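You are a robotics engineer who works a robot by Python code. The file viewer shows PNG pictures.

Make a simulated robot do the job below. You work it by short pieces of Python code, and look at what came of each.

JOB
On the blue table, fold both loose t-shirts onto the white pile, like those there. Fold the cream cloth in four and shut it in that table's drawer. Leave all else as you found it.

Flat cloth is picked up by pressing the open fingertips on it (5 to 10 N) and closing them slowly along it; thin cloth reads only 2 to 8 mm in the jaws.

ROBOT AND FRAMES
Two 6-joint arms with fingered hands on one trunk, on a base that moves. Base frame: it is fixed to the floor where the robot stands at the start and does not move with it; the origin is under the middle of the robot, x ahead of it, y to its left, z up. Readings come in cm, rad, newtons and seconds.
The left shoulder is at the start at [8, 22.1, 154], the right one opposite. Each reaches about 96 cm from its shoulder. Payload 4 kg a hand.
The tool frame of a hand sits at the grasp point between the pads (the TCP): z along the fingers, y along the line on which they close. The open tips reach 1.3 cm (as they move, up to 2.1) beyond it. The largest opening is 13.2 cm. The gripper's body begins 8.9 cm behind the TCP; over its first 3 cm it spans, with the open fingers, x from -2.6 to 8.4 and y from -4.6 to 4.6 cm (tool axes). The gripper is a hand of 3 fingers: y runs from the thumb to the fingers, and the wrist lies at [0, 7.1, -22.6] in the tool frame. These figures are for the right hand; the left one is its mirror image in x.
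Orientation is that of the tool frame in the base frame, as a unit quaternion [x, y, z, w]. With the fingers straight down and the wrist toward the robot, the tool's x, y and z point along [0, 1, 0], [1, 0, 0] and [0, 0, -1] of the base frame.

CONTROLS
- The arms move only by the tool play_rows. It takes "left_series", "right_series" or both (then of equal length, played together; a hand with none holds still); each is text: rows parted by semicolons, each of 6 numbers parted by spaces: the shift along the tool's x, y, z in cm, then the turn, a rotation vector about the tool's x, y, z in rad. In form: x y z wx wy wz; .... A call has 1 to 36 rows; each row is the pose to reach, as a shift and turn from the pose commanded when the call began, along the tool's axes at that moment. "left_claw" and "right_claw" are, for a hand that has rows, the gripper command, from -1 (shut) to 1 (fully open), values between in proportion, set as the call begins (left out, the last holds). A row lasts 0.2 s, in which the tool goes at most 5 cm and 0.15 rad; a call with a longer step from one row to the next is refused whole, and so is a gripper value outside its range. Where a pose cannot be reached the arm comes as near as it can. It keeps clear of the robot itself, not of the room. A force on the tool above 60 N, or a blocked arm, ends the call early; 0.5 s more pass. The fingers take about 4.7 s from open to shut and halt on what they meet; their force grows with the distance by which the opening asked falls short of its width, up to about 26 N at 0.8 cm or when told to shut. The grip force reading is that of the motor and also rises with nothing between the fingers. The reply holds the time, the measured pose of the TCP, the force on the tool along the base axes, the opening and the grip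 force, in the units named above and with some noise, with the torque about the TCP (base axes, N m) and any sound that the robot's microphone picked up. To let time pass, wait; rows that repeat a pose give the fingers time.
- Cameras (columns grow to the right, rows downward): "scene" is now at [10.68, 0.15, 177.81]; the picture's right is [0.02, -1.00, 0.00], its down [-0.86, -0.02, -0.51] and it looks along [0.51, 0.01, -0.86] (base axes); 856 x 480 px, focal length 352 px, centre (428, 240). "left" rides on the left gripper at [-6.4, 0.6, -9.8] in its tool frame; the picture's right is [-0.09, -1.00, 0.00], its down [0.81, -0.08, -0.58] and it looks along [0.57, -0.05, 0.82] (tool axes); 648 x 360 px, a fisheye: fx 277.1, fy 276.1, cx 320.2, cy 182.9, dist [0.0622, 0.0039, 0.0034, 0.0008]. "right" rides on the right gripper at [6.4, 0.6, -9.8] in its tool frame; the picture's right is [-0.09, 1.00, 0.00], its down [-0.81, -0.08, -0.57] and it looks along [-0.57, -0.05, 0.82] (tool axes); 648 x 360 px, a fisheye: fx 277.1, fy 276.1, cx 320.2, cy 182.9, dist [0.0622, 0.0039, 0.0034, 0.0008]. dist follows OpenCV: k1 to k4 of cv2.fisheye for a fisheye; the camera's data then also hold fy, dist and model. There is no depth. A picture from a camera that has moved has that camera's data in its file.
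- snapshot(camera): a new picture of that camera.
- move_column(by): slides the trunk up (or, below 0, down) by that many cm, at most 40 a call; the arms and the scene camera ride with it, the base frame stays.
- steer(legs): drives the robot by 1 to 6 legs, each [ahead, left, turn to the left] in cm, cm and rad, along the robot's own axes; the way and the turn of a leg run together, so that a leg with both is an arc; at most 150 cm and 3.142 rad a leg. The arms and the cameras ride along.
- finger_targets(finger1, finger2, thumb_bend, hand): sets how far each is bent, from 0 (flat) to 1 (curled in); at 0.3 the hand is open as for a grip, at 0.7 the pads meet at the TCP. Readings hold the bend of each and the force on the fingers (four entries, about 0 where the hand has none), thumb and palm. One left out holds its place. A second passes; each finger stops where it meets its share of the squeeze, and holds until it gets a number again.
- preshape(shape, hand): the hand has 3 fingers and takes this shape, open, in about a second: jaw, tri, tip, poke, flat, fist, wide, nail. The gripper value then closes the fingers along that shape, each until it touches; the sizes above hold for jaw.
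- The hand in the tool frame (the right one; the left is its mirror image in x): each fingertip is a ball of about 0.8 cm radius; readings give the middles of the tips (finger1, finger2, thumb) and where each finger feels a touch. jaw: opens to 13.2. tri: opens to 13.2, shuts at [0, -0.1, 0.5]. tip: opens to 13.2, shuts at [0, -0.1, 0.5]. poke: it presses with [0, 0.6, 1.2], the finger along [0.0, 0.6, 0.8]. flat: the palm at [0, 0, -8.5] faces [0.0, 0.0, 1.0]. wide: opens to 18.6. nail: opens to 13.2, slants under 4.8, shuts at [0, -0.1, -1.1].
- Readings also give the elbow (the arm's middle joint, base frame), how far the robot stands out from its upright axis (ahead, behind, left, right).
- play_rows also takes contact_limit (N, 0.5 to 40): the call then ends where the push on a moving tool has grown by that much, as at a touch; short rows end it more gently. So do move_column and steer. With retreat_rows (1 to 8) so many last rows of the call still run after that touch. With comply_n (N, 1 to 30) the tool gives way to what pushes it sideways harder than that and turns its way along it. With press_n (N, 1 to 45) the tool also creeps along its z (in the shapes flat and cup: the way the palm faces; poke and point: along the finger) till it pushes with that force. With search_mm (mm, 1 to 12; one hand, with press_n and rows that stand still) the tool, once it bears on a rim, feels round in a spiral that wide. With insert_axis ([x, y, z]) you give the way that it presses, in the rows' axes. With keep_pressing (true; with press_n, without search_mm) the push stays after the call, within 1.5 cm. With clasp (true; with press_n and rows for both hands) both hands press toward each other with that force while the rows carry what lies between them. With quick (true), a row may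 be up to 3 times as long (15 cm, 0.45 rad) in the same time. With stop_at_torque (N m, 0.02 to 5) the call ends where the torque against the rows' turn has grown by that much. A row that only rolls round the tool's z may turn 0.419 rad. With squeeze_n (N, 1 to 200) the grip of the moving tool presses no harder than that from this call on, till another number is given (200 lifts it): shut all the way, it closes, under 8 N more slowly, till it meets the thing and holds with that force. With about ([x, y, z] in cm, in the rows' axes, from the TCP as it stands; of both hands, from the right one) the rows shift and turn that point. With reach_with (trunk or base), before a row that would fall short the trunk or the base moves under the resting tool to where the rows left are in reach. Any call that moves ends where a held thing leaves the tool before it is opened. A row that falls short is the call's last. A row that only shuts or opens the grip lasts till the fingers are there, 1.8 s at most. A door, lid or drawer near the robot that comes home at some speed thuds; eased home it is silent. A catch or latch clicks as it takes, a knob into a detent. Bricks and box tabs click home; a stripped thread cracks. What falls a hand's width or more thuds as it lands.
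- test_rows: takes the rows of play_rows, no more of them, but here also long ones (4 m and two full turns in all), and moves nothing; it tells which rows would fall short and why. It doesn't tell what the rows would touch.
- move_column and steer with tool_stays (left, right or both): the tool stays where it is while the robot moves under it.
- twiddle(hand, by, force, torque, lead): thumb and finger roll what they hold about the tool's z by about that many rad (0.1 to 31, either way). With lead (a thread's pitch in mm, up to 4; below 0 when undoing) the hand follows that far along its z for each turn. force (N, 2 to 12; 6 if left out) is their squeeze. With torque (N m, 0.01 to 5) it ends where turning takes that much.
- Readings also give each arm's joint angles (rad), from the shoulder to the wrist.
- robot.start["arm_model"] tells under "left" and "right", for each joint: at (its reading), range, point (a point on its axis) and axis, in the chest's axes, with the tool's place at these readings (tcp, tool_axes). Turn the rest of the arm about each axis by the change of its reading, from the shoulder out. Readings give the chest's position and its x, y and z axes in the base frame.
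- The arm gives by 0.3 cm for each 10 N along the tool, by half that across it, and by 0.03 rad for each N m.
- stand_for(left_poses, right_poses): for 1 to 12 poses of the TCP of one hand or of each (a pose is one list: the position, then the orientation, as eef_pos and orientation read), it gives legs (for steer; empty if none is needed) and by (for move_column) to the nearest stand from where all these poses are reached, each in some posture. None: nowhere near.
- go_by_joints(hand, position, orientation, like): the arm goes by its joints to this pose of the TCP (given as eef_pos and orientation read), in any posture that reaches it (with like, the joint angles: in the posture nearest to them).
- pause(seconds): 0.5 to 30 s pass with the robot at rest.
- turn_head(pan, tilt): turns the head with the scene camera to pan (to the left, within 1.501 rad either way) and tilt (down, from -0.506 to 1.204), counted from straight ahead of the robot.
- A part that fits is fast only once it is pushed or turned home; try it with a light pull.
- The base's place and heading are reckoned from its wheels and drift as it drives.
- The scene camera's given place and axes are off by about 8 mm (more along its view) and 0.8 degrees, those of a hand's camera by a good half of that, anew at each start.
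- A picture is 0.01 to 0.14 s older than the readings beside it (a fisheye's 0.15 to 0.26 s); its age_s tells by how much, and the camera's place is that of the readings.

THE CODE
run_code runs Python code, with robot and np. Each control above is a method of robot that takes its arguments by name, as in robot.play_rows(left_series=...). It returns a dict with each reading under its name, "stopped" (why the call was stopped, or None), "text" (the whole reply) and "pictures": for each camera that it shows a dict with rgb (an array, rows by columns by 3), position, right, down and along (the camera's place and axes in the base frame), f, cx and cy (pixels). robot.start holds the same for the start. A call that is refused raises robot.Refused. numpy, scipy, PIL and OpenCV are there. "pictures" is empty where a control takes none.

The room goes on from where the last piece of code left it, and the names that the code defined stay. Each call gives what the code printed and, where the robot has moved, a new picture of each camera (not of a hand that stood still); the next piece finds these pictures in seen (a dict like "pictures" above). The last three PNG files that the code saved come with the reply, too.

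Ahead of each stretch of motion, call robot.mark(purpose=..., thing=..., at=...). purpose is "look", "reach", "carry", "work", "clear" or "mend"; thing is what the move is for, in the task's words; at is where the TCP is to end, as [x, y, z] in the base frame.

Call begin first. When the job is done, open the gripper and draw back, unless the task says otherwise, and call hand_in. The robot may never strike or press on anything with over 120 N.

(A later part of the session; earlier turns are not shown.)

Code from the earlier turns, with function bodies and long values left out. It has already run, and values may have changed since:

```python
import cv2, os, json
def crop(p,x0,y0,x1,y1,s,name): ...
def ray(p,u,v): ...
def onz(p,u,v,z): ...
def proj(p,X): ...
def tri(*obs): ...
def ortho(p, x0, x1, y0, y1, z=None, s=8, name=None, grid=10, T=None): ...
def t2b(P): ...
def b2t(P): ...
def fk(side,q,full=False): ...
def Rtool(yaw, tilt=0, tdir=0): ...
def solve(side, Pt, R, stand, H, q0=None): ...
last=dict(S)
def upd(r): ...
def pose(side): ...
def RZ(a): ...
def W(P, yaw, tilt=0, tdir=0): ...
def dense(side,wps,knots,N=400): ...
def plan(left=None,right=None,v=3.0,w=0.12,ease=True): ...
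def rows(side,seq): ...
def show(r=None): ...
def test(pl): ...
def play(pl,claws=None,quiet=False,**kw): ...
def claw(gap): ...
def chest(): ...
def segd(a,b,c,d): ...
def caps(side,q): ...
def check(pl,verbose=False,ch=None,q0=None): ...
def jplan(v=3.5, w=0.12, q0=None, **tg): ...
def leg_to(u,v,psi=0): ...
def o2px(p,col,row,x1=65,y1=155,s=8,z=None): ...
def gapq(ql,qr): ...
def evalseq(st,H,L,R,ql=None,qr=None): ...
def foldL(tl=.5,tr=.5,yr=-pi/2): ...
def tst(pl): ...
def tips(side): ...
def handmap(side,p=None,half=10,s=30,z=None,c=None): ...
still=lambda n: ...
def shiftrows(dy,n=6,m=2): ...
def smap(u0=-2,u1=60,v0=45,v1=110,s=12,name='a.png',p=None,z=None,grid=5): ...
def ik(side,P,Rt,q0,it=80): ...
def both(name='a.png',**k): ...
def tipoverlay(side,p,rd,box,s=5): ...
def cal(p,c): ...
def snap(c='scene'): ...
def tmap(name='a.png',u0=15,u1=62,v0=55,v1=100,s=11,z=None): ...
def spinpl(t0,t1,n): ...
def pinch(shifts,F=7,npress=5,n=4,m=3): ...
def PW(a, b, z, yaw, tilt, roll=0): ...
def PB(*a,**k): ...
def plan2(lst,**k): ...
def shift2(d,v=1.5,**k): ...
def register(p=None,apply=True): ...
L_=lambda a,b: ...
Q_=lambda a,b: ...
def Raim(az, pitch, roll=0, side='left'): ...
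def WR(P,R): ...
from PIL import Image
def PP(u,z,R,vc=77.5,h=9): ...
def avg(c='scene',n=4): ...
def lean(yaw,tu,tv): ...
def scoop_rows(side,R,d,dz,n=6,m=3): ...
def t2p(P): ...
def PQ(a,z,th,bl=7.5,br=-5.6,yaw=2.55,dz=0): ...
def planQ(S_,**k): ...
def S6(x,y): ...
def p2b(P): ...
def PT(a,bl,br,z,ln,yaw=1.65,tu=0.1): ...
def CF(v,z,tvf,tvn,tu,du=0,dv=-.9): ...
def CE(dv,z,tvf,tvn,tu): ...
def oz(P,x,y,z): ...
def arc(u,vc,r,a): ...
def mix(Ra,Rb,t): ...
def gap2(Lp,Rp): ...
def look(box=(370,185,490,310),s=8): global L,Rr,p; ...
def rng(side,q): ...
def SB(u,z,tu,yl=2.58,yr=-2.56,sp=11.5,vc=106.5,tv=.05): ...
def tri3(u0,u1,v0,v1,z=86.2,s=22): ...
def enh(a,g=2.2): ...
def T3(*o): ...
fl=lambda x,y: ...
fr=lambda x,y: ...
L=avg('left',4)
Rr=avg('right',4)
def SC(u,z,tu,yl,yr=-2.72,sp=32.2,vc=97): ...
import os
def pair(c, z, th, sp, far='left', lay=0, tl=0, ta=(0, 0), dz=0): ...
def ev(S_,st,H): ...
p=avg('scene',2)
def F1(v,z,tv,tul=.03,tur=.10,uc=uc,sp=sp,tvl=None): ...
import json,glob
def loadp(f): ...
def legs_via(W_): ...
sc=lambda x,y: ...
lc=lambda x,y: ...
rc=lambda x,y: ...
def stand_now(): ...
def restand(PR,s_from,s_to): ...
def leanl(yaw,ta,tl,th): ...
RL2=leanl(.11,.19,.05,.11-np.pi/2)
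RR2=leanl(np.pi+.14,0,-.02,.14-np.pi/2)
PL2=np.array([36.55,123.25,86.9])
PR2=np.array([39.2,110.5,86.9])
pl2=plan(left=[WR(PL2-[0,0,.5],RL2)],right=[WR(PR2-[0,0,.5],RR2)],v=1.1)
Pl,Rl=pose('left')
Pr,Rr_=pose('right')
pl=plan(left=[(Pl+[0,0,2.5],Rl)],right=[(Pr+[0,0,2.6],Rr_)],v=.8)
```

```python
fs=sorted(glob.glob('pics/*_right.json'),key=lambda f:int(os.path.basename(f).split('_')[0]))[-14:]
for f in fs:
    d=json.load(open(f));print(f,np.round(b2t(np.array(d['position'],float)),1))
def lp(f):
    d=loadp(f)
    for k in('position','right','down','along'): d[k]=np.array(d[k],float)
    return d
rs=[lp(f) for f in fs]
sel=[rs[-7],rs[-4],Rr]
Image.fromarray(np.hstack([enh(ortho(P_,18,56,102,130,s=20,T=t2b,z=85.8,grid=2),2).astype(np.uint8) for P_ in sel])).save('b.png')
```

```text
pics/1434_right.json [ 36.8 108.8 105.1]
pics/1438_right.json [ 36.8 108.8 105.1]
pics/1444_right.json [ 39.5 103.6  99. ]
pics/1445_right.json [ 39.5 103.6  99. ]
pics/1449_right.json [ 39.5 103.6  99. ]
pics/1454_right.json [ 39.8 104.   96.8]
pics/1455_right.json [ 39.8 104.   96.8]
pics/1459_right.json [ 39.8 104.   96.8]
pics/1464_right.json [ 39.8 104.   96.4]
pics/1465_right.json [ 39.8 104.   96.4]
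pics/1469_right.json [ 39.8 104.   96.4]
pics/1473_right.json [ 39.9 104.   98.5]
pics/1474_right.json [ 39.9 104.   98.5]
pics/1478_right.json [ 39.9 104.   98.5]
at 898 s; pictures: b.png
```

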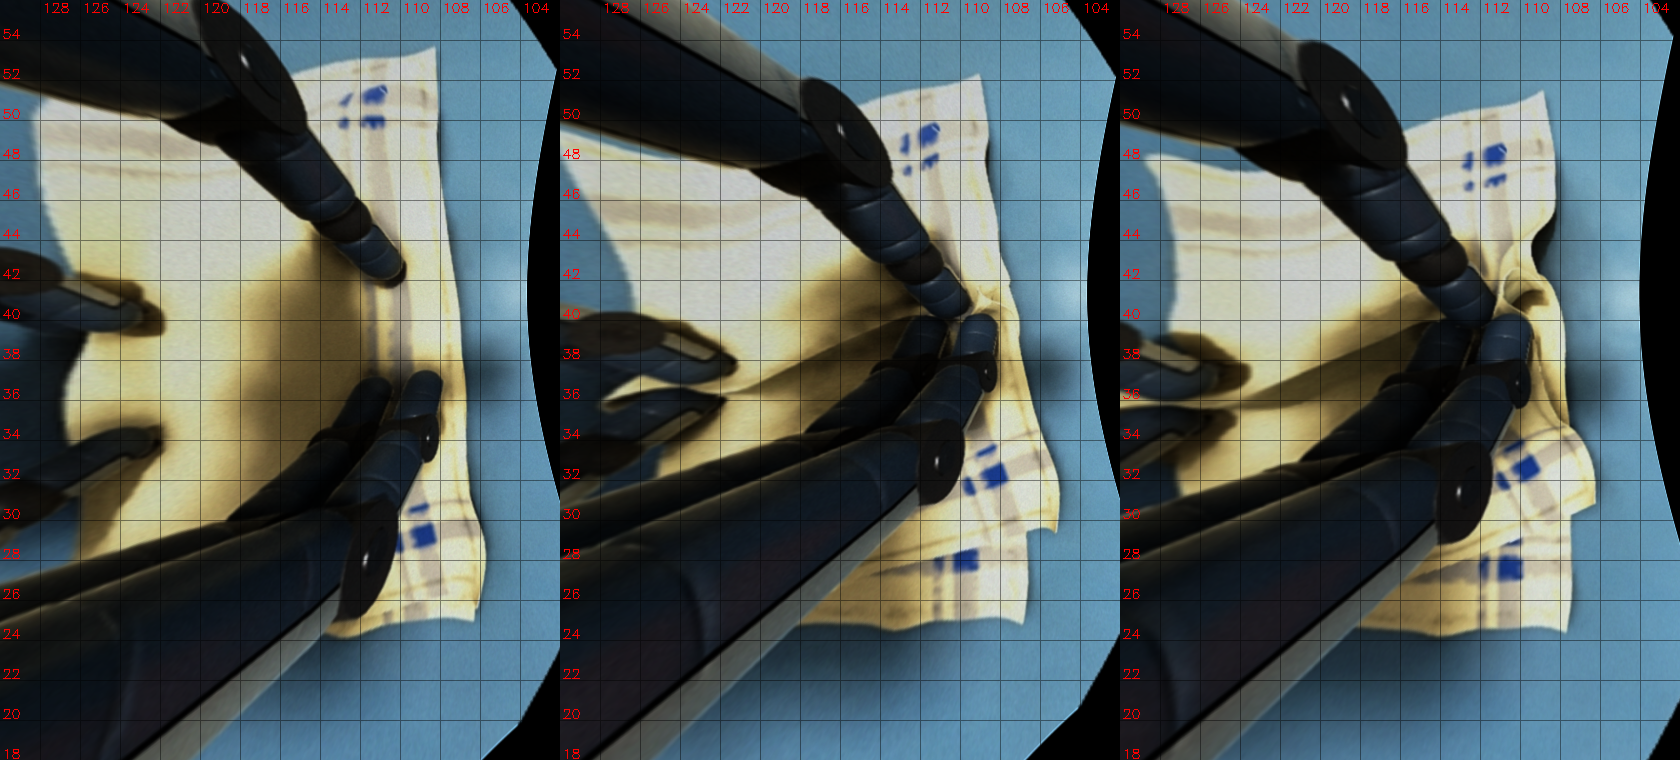

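```python
def idn(f): return int(os.path.basename(f).split('_')[0])
fs=sorted([f for f in glob.glob('pics/*_right.json') if 800<=idn(f)<=1140],key=idn)
sel=[];prev=None
for f in fs:
    d=json.load(open(f));P_=np.array(d['position'],float)
    if prev is None or np.linalg.norm(P_-prev)>.12: sel.append(f)
    prev=P_
print(len(sel))
def sheet(sel,name,nc=5):
    T=[]
    for f in sel:
        im=cv2.resize(np.array(Image.open(f[:-4]+'png').convert('RGB')),(378,210),interpolation=cv2.INTER_AREA)
        cv2.putText(im,str(idn(f)),(4,16),0,.55,(255,0,0),2);T.append(im)
    while len(T)%nc: T.append(np.zeros_like(T[0]))
    Image.fromarray(np.vstack([np.hstack(T[i:i+nc]) for i in range(0,len(T),nc)])).save(name)
sheet(sel[:25],'a.png');sheet(sel[25:50],'b.png')
```

```text
29
at 898 s; pictures: a.png, b.png
```

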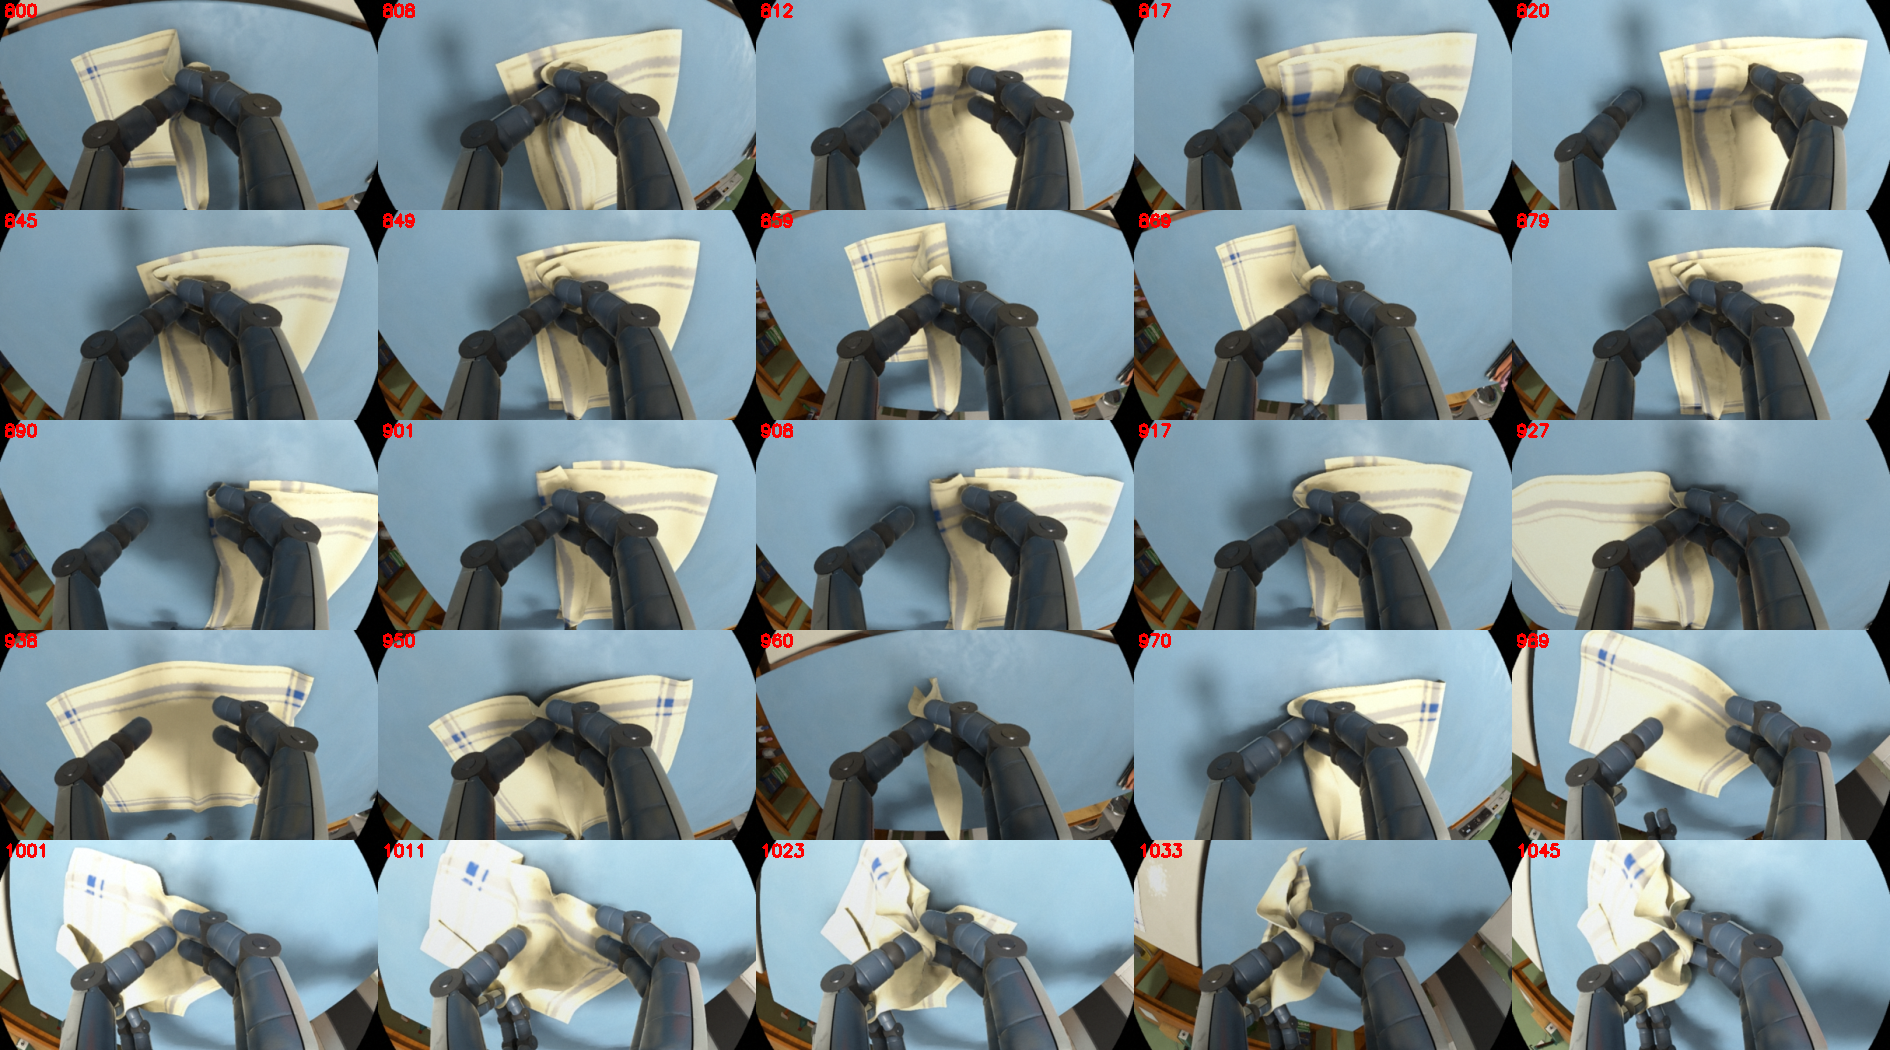

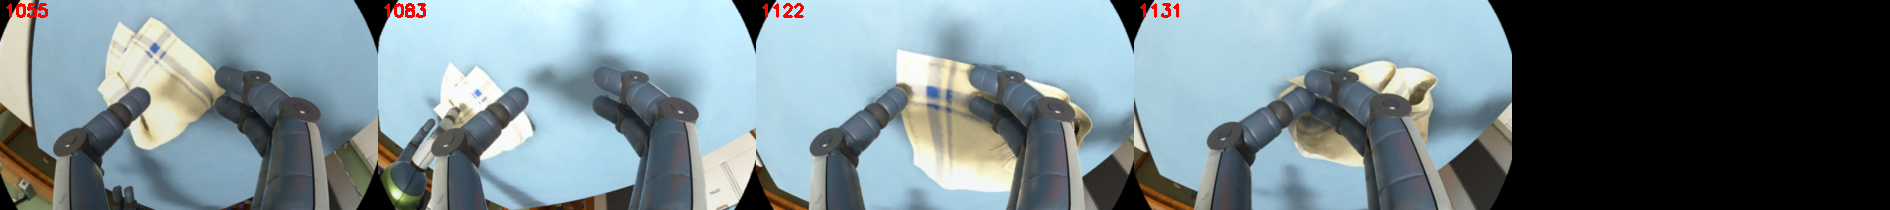

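```python
T=[enh(np.array(Image.open('pics/%d_right.png'%k).convert('RGB')),2.2).astype(np.uint8) for k in(989,1001,1011,1023,1033,1045)]
Image.fromarray(np.vstack([np.hstack(T[i:i+2]) for i in(0,2,4)])).resize((1620,1350),Image.LANCZOS).save('a.png')
print(open('now.json').read()[:600]); print(os.path.getsize('printed.txt'))
```

```text
{"scene": "pics/1478_scene", "right": "pics/1478_right", "left": "pics/1478_left"}
0
at 898 s; pictures: a.png
```

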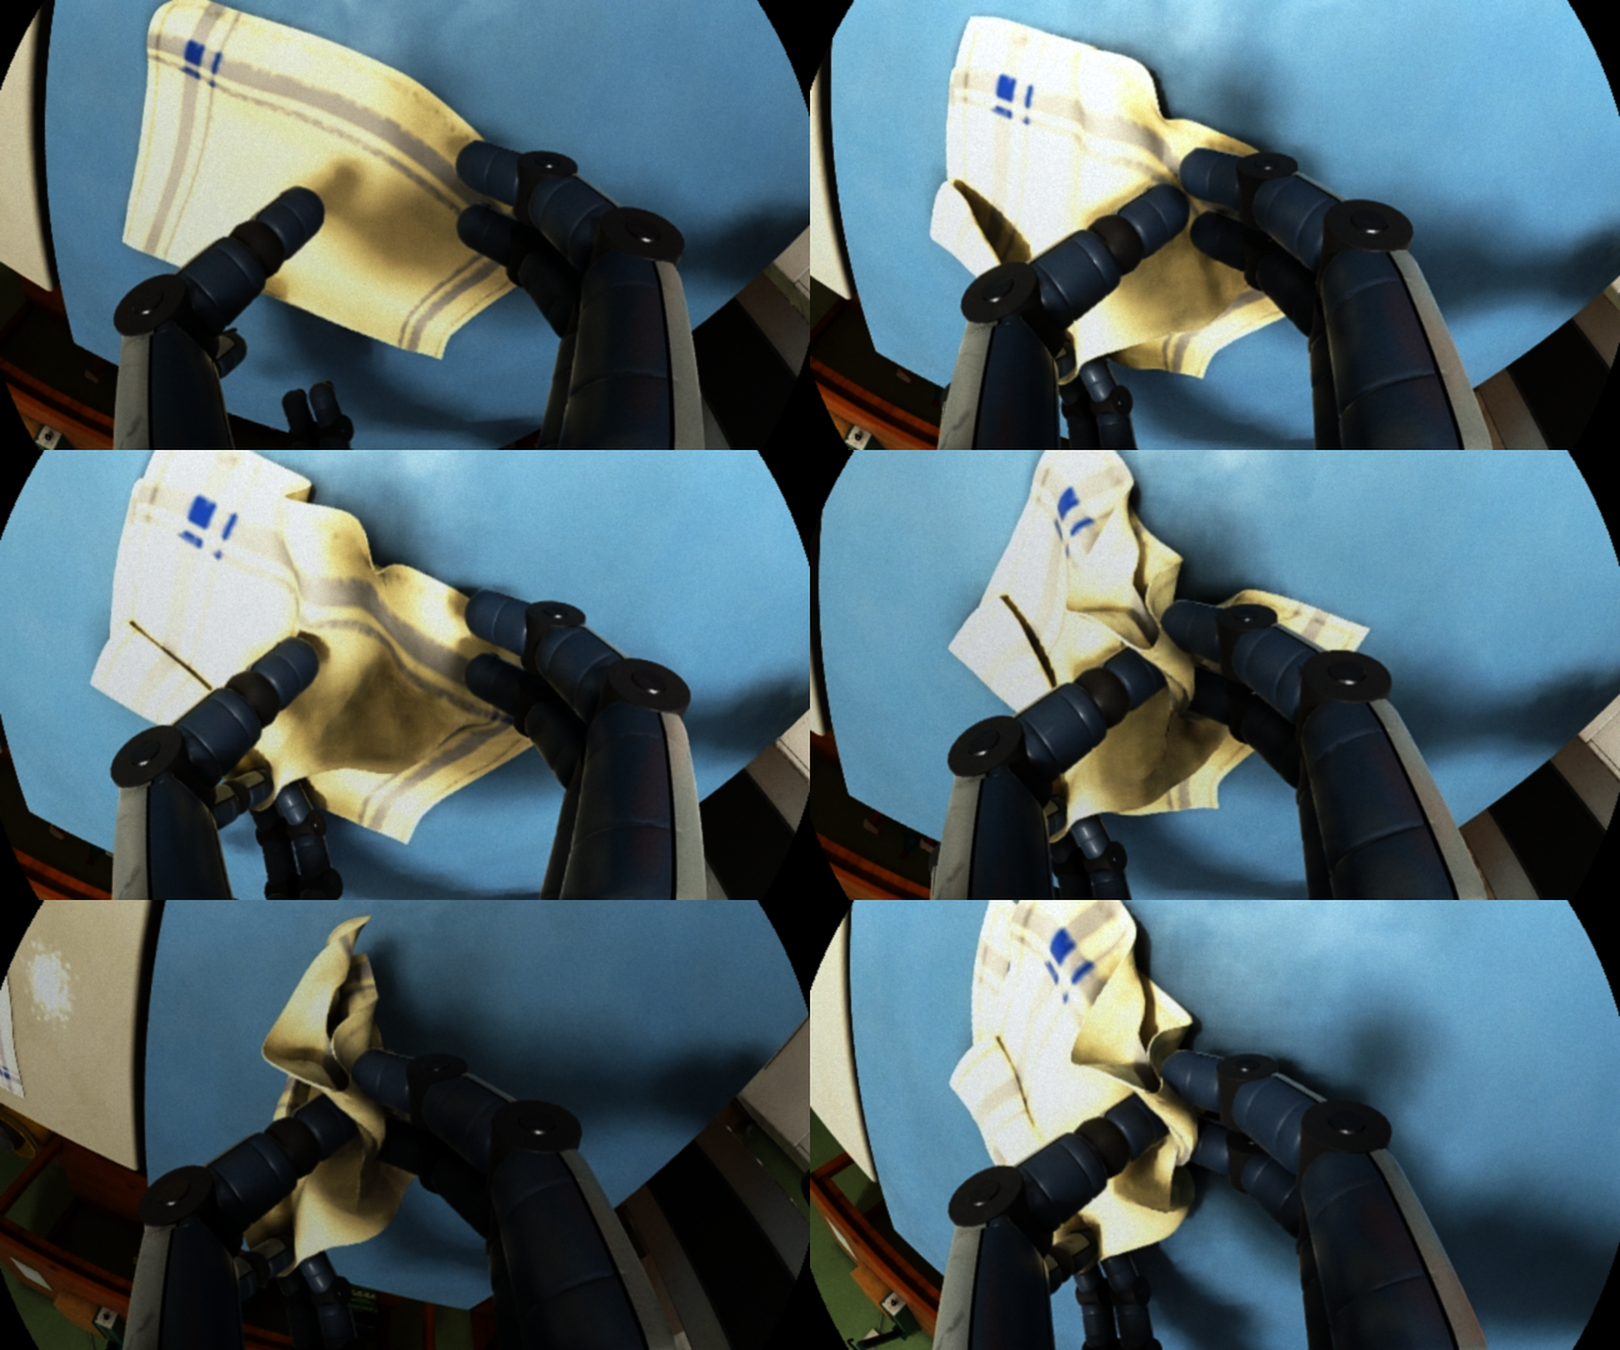

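```python
Pl,Rl=pose('left');Pr,Rr_=pose('right')
robot.mark(purpose='work',thing='cream cloth',at=list(map(float,Pr+[0,0,3])))
pl=plan(left=[(Pl+[0,0,3],Rl)],right=[(Pr+[0,0,3],Rr_)],v=.8)
play(pl)
look(box=(340,130,520,280),s=5)
Image.fromarray(enh(Rr['rgb'],3)[30:230,40:620].astype(np.uint8)).resize((1740,600),Image.LANCZOS).save('b.png')
```

```text
t 900.0 stopped: None
  left T [ 36.63 123.06  91.71] yaw 0.12 z [ 0.08 -0.18 -0.98] F [0.6, -2.3, 0.2] gap 0.0 gf 25.1 ff [0.1, 0.0, 0.1, 0.1, 0.0, 0.1]
  right T [ 39.26 110.46  91.66] yaw -2.99 z [-0.02 -0.   -1.  ] F [-1.4, 1.8, -1.4] gap 0.09 gf 26.3 ff [0.0, 0.1, 0.1, 0.0, 0.0, 0.0]
  | left joints allow a turn about the tool's z of: [0.524, -0.873] | right joints allow a turn about the tool's z of: [0.873, -0.524] | stops so far: 2
at 900 s; pictures: scene, right, left, a.png, c.png, b.png
```

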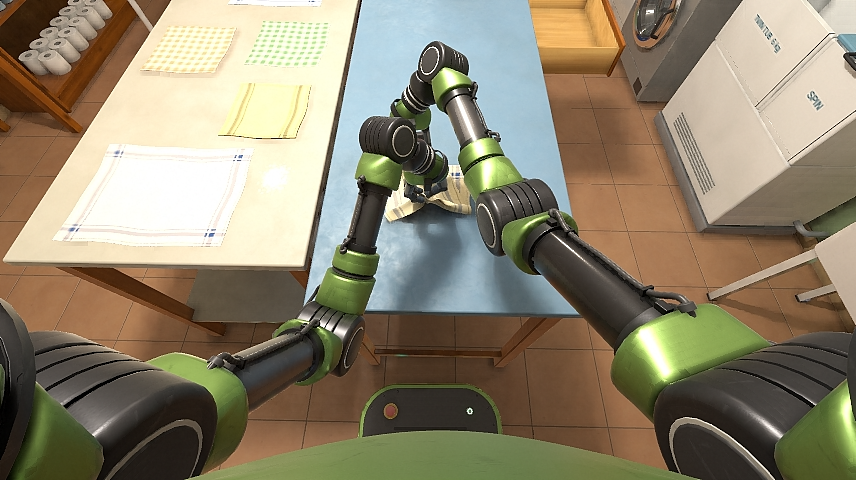

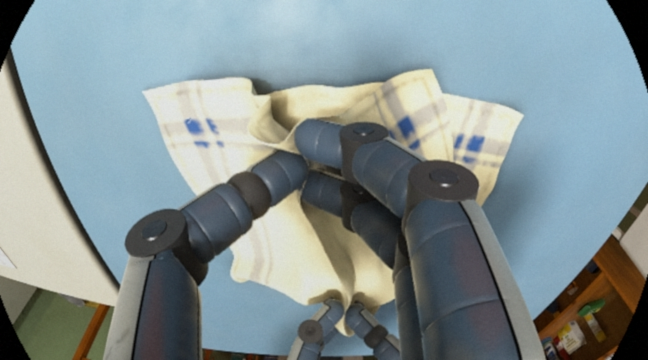

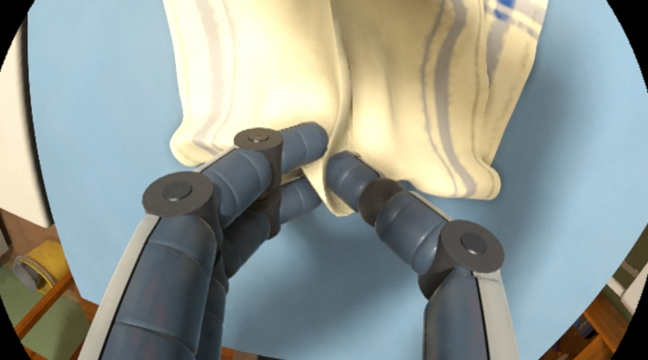

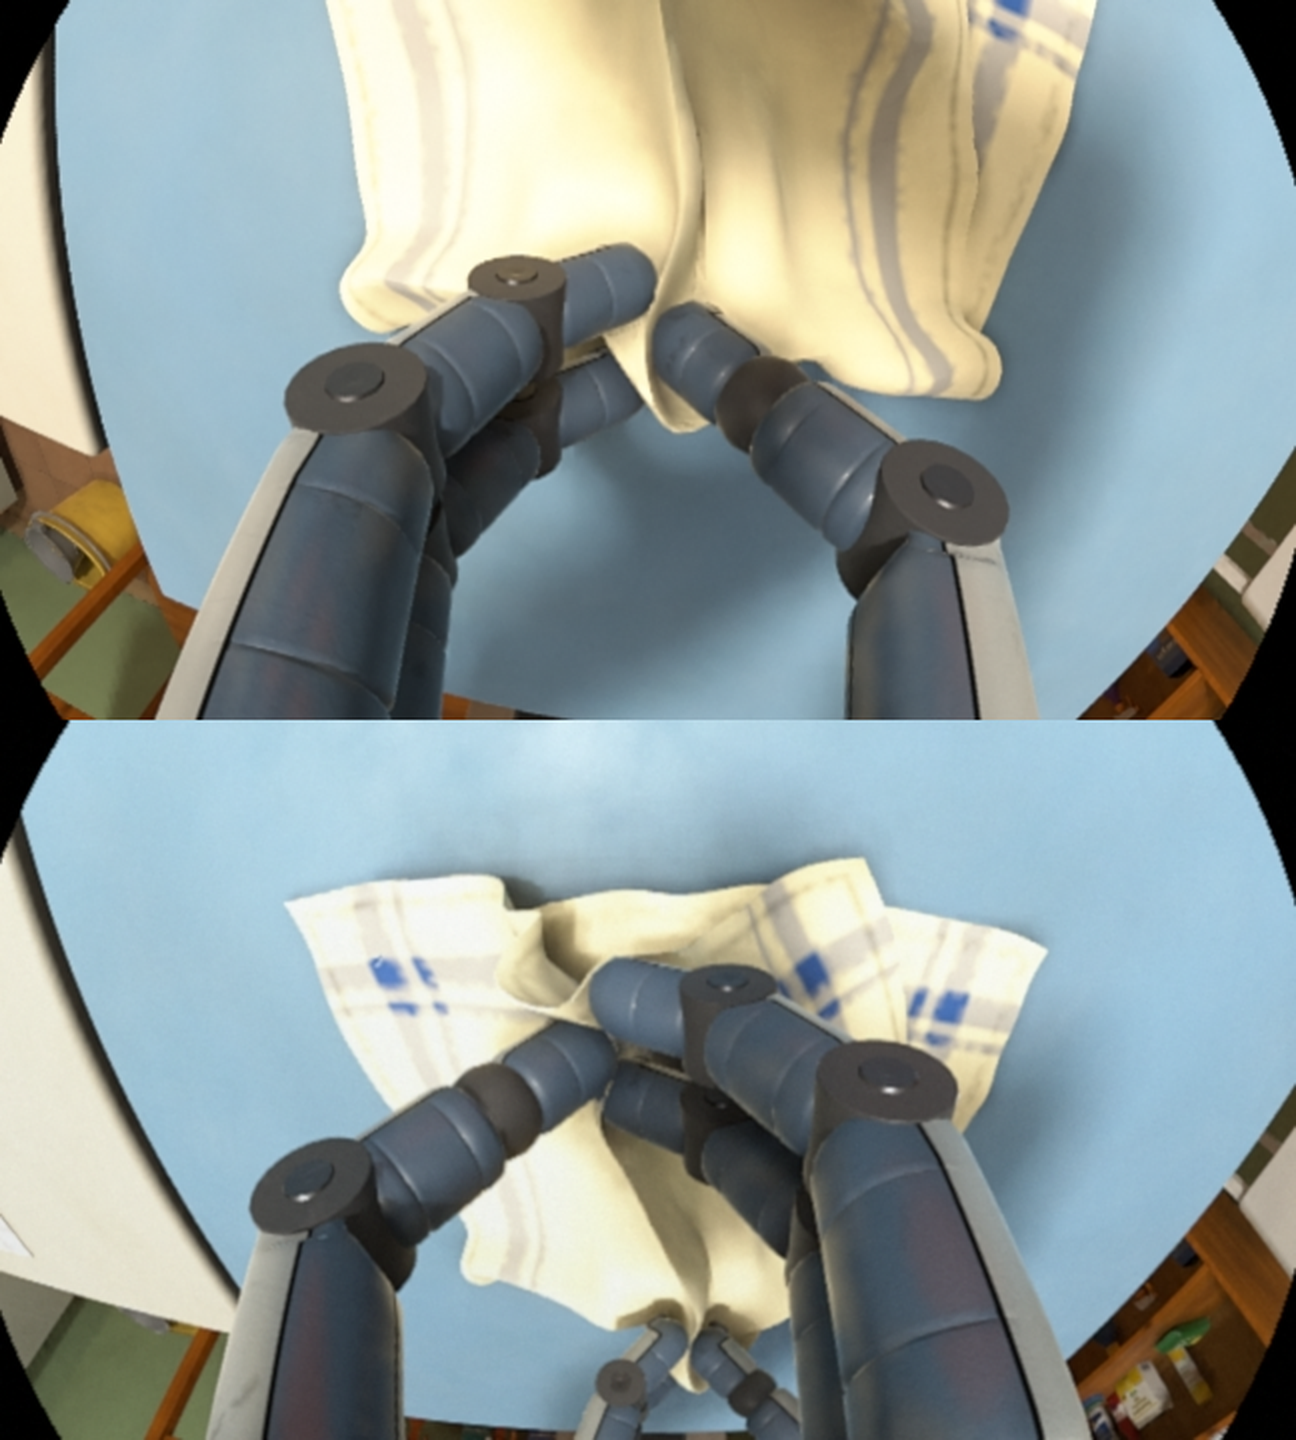

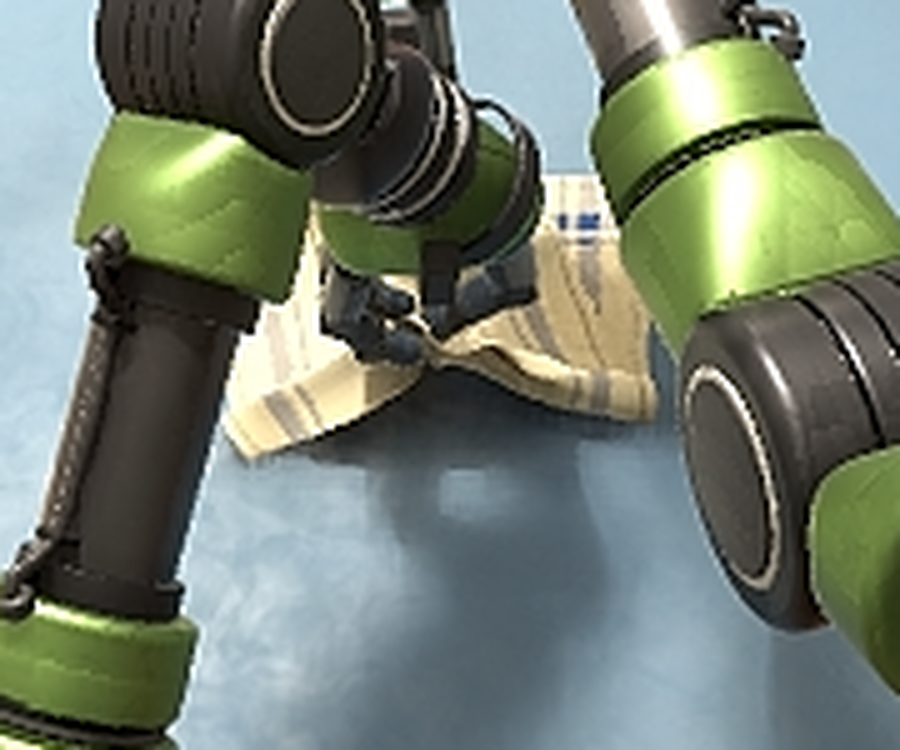

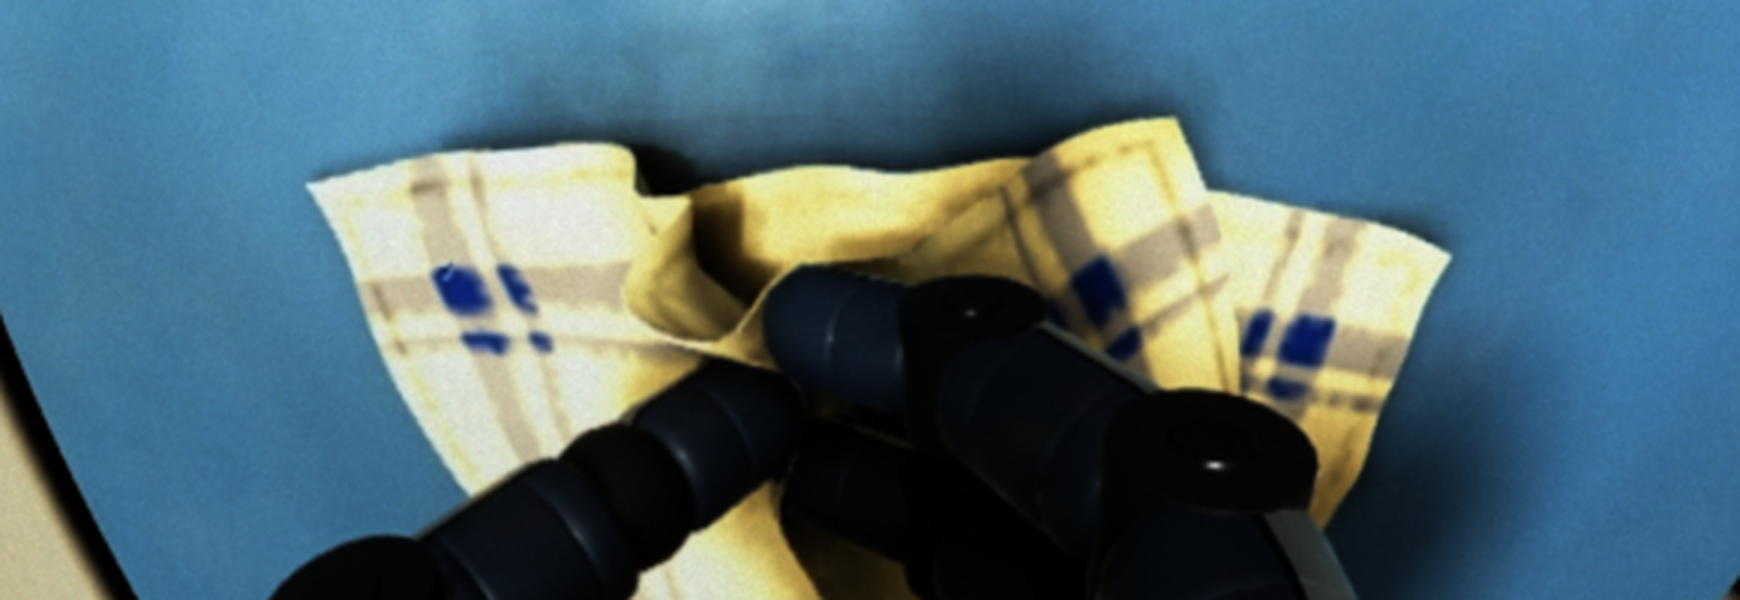

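```python
Image.fromarray(np.hstack([enh(ortho(P_,18,56,102,132,s=20,T=t2b,z=85.7,grid=2),2).astype(np.uint8) for P_ in (L,Rr,p)])).save('b.png')
for k,(x,y) in dict(top_far=(286,903),bot_near=(1047,950),top_near=(865,858),bot_sq=(952,1005),top_farsq=(385,972),rim=(640,890)).items(): print(k,oz(Rr,x/2,(y-720)/2,85.6))
```

```text
top_far [ 50.2 108.9  85.6]
bot_near [ 24.7 109.   85.6]
top_near [ 32.5 107.   85.6]
bot_sq [ 28.  111.5  85.6]
top_farsq [ 47.1 111.3  85.6]
rim [ 39.  108.6  85.6]
at 900 s; pictures: b.png
```

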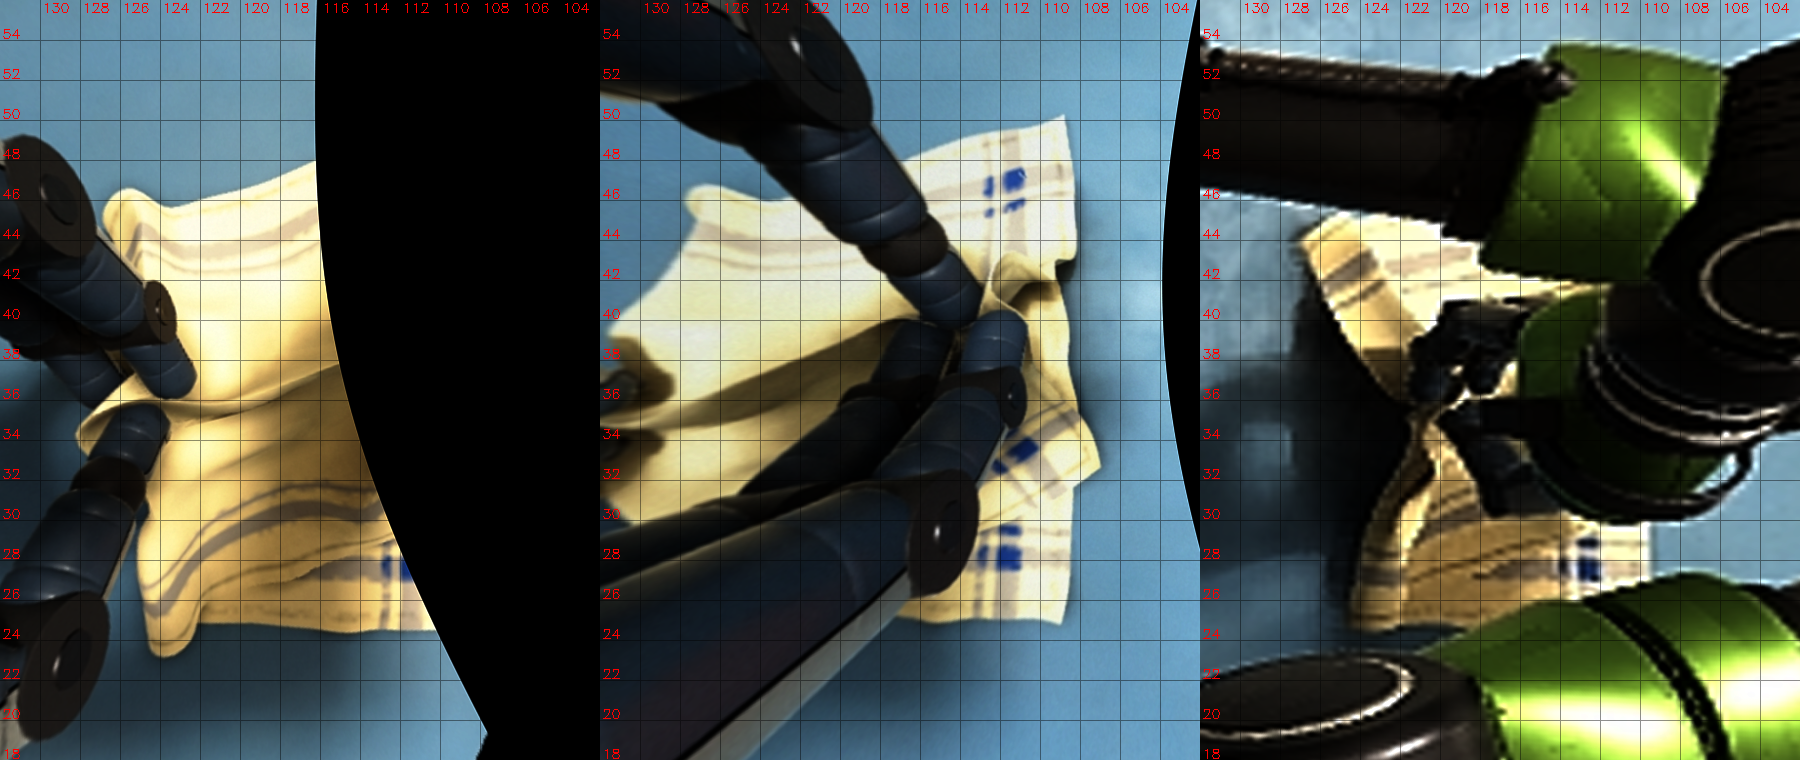

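```python
robot.mark(purpose='mend',thing='cream cloth',at=list(map(float,t2b(np.array([38.8,111.6,87.0])))))
RL3=leanl(.11,.33,.03,.11-np.pi/2)
pl=plan(left=[WR((36.63,123.1,91.5),leanl(.11,.27,.04,.11-np.pi/2)),WR((36.63,123.1,91.2),RL3)],right=[WR((38.8,110.7,89.6),RR2),WR((38.7,111.4,87.1),RR2)],v=.8,w=.03)
check(pl)
if tst(pl):
    play(pl)
    look(box=(340,130,520,280),s=5)
    Image.fromarray(np.hstack([enh(ortho(P_,18,56,102,132,s=20,T=t2b,z=85.7,grid=2),2).astype(np.uint8) for P_ in (L,Rr)])).save('b.png')
```

```text
left rows 9 maxerr 0.02@2 margins [1.53 1.39 0.7  2.36 0.36 0.92] qend [-0.34  0.24  0.    1.87  0.48 -1.53  2.01] maxdq 0.02
right rows 9 maxerr 0.01@4 margins [1.56 1.28 0.75 2.2  0.44 1.21] qend [-0.3   0.84  0.    0.79  0.67 -1.5   1.75] maxdq 0.01
arm gap min 1.6@0
['every row is in reach']
t 902.6 stopped: None
  left T [ 36.6  123.16  91.2 ] yaw 0.12 z [ 0.07 -0.32 -0.94] F [-0.5, -0.8, -0.1] gap 0.0 gf 11.1 ff [0.2, 0.0, 0.0, 0.0, 0.0, 0.0]
  right T [ 38.66 111.43  87.1 ] yaw -3.00 z [-0.02 -0.   -1.  ] F [-0.5, 1.2, 1.3] gap 0.11 gf 25.4 ff [0.1, 0.1, 0.1, 0.1, 0.0, 0.0]
  | left joints allow a turn about the tool's z of: [0.698, -0.873] | right joints allow a turn about the tool's z of: [0.698, -0.349] | stops so far: 2
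at 903 s; pictures: scene, right, left, a.png, c.png, b.png
```

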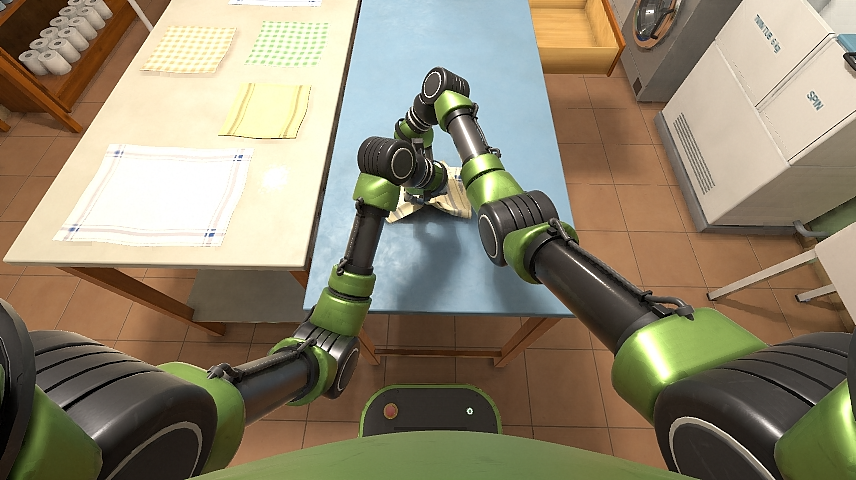

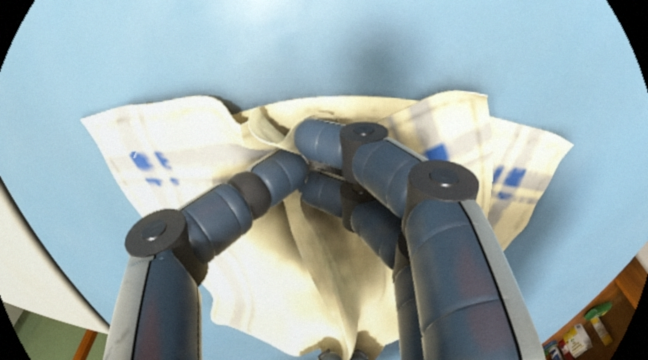

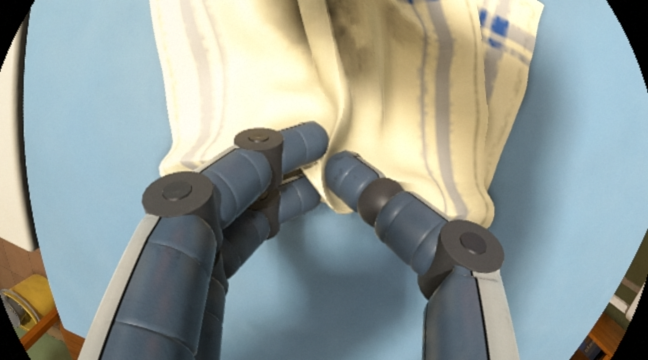

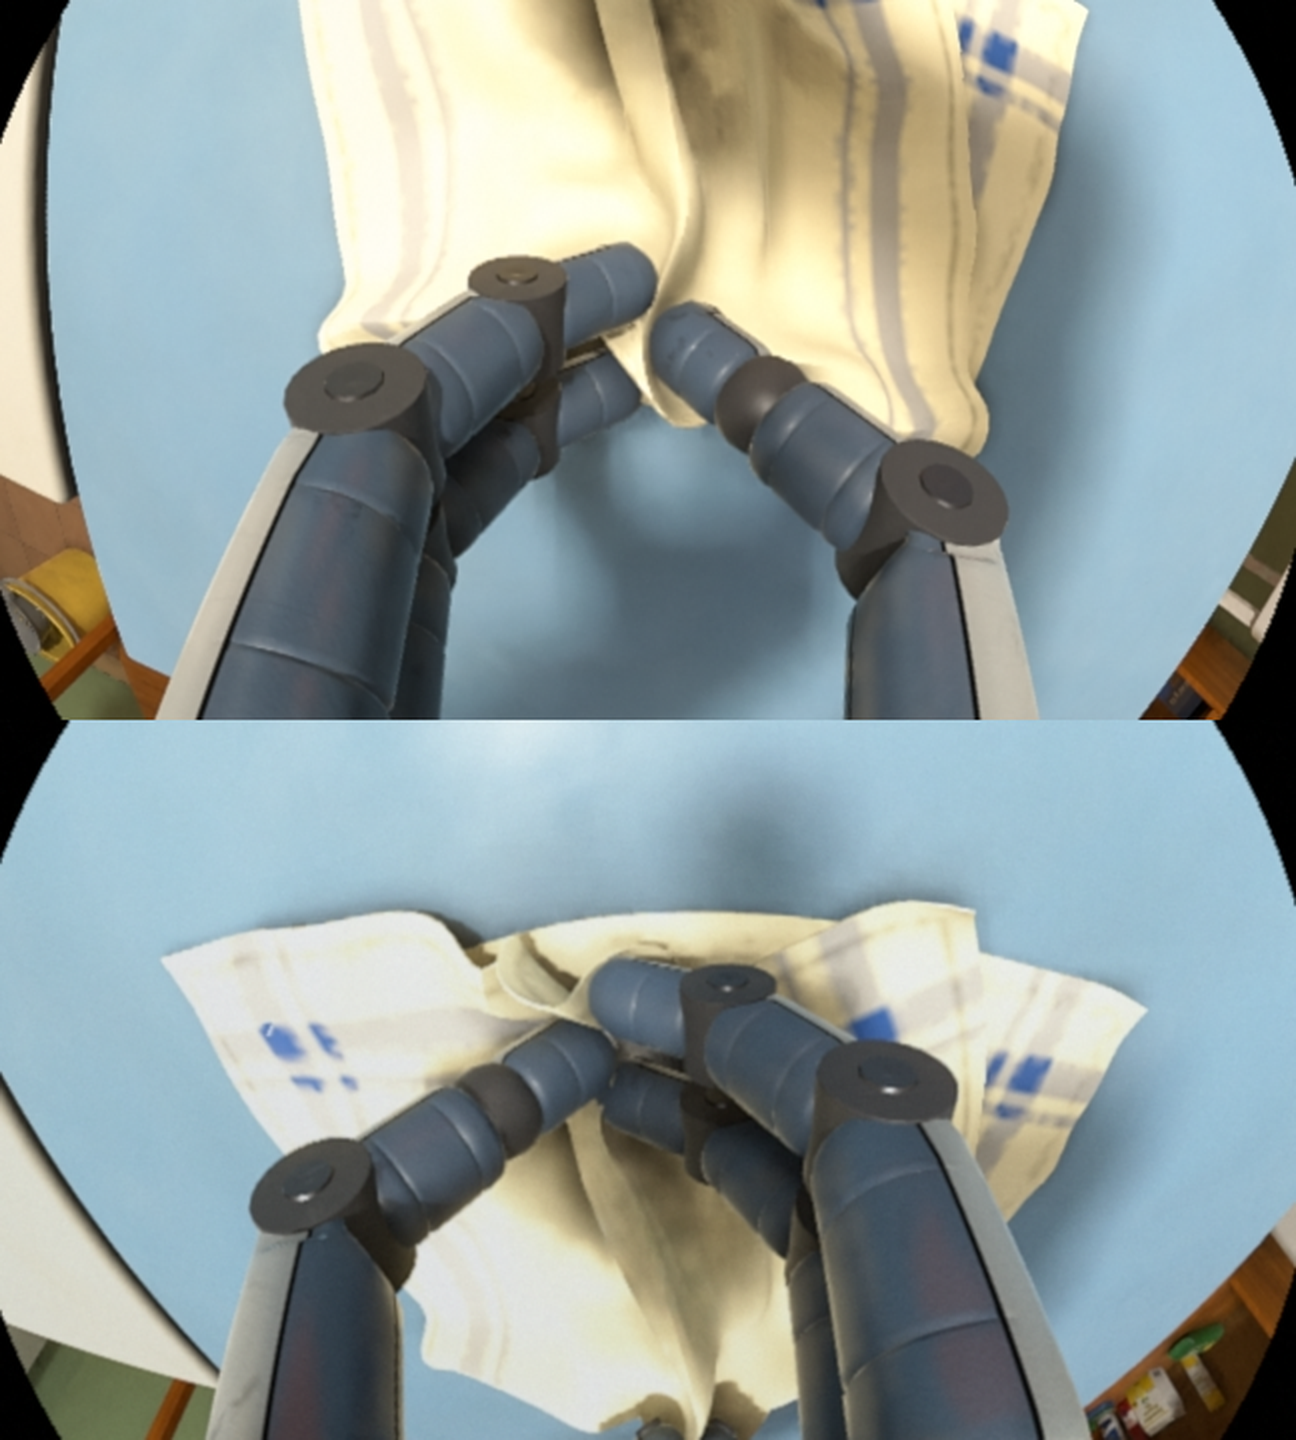

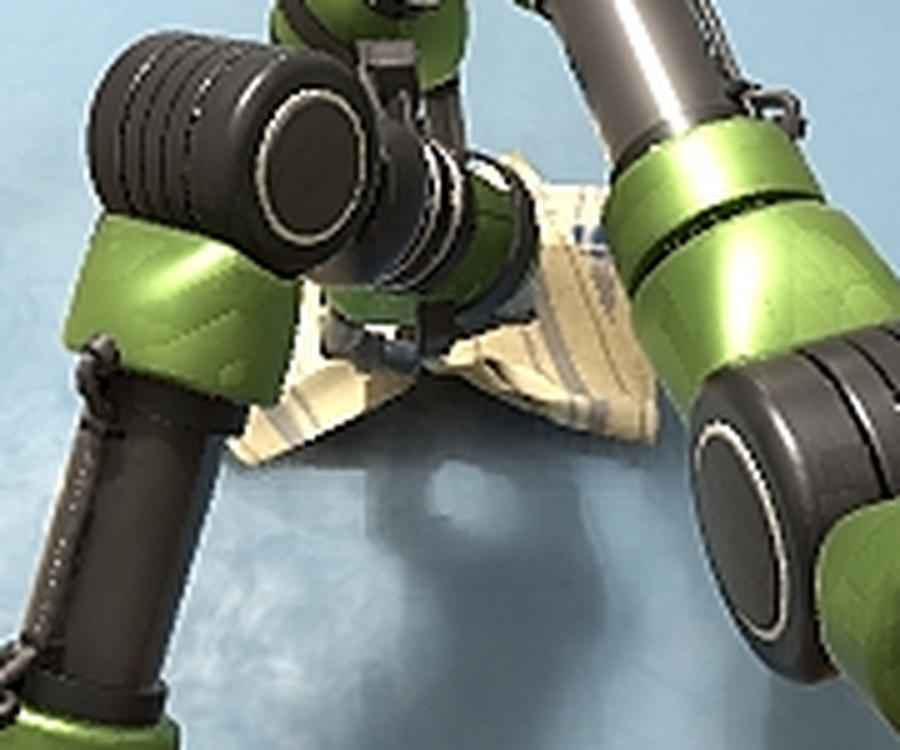

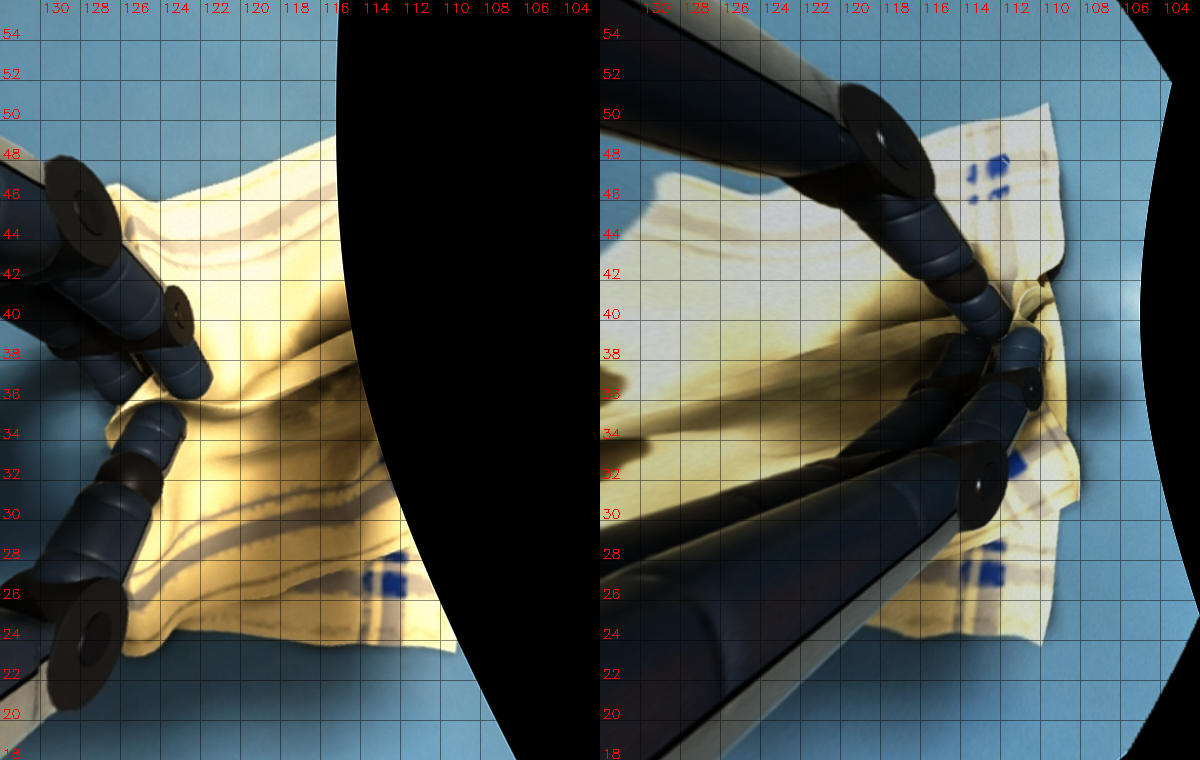

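```python
robot.mark(purpose='mend',thing='cream cloth',at=list(map(float,t2b(np.array([36.6,111.2,88.2])))))
RR3=leanl(np.pi+.02,0,-.02,.02-np.pi/2)
pl=plan(right=[WR((38.2,111.3,88.2),RR2),WR((36.7,111.0,88.4),RR3)],v=.22,w=.02,ease=False)
check(pl)
play(pl,claws=dict(right=claw(6.4)))
look(box=(340,130,520,280),s=5)
Image.fromarray(np.hstack([enh(ortho(P_,18,56,102,132,s=20,T=t2b,z=85.7,grid=2),2).astype(np.uint8) for P_ in (L,Rr)])).save('b.png')
```

```text
right rows 13 maxerr 0.02@0 margins [1.57 1.33 0.76 2.19 0.47 1.14] qend [-0.27  0.79  0.    0.91  0.65 -1.51  1.86] maxdq 0.02
arm gap min 1.9@0
t 905.9 stopped: None
  left T [ 36.59 123.17  91.21] yaw 0.12 z [ 0.07 -0.32 -0.94] F [-1.0, 0.0, 0.3] gap 0.0 gf 11.7 ff [0.1, 0.1, 0.0, 0.0, 0.0, 0.0]
  right T [ 36.74 111.04  88.43] yaw -3.12 z [-0.02  0.   -1.  ] F [0.5, -0.2, -0.9] gap 6.38 gf 0.0 ff [0.0, 0.0, 0.0, 0.0, 0.0, 0.0]
  | right joints allow a turn about the tool's z of: [1.047, -0.698] | stops so far: 2
at 906 s; pictures: scene, right, a.png, c.png, b.png
```

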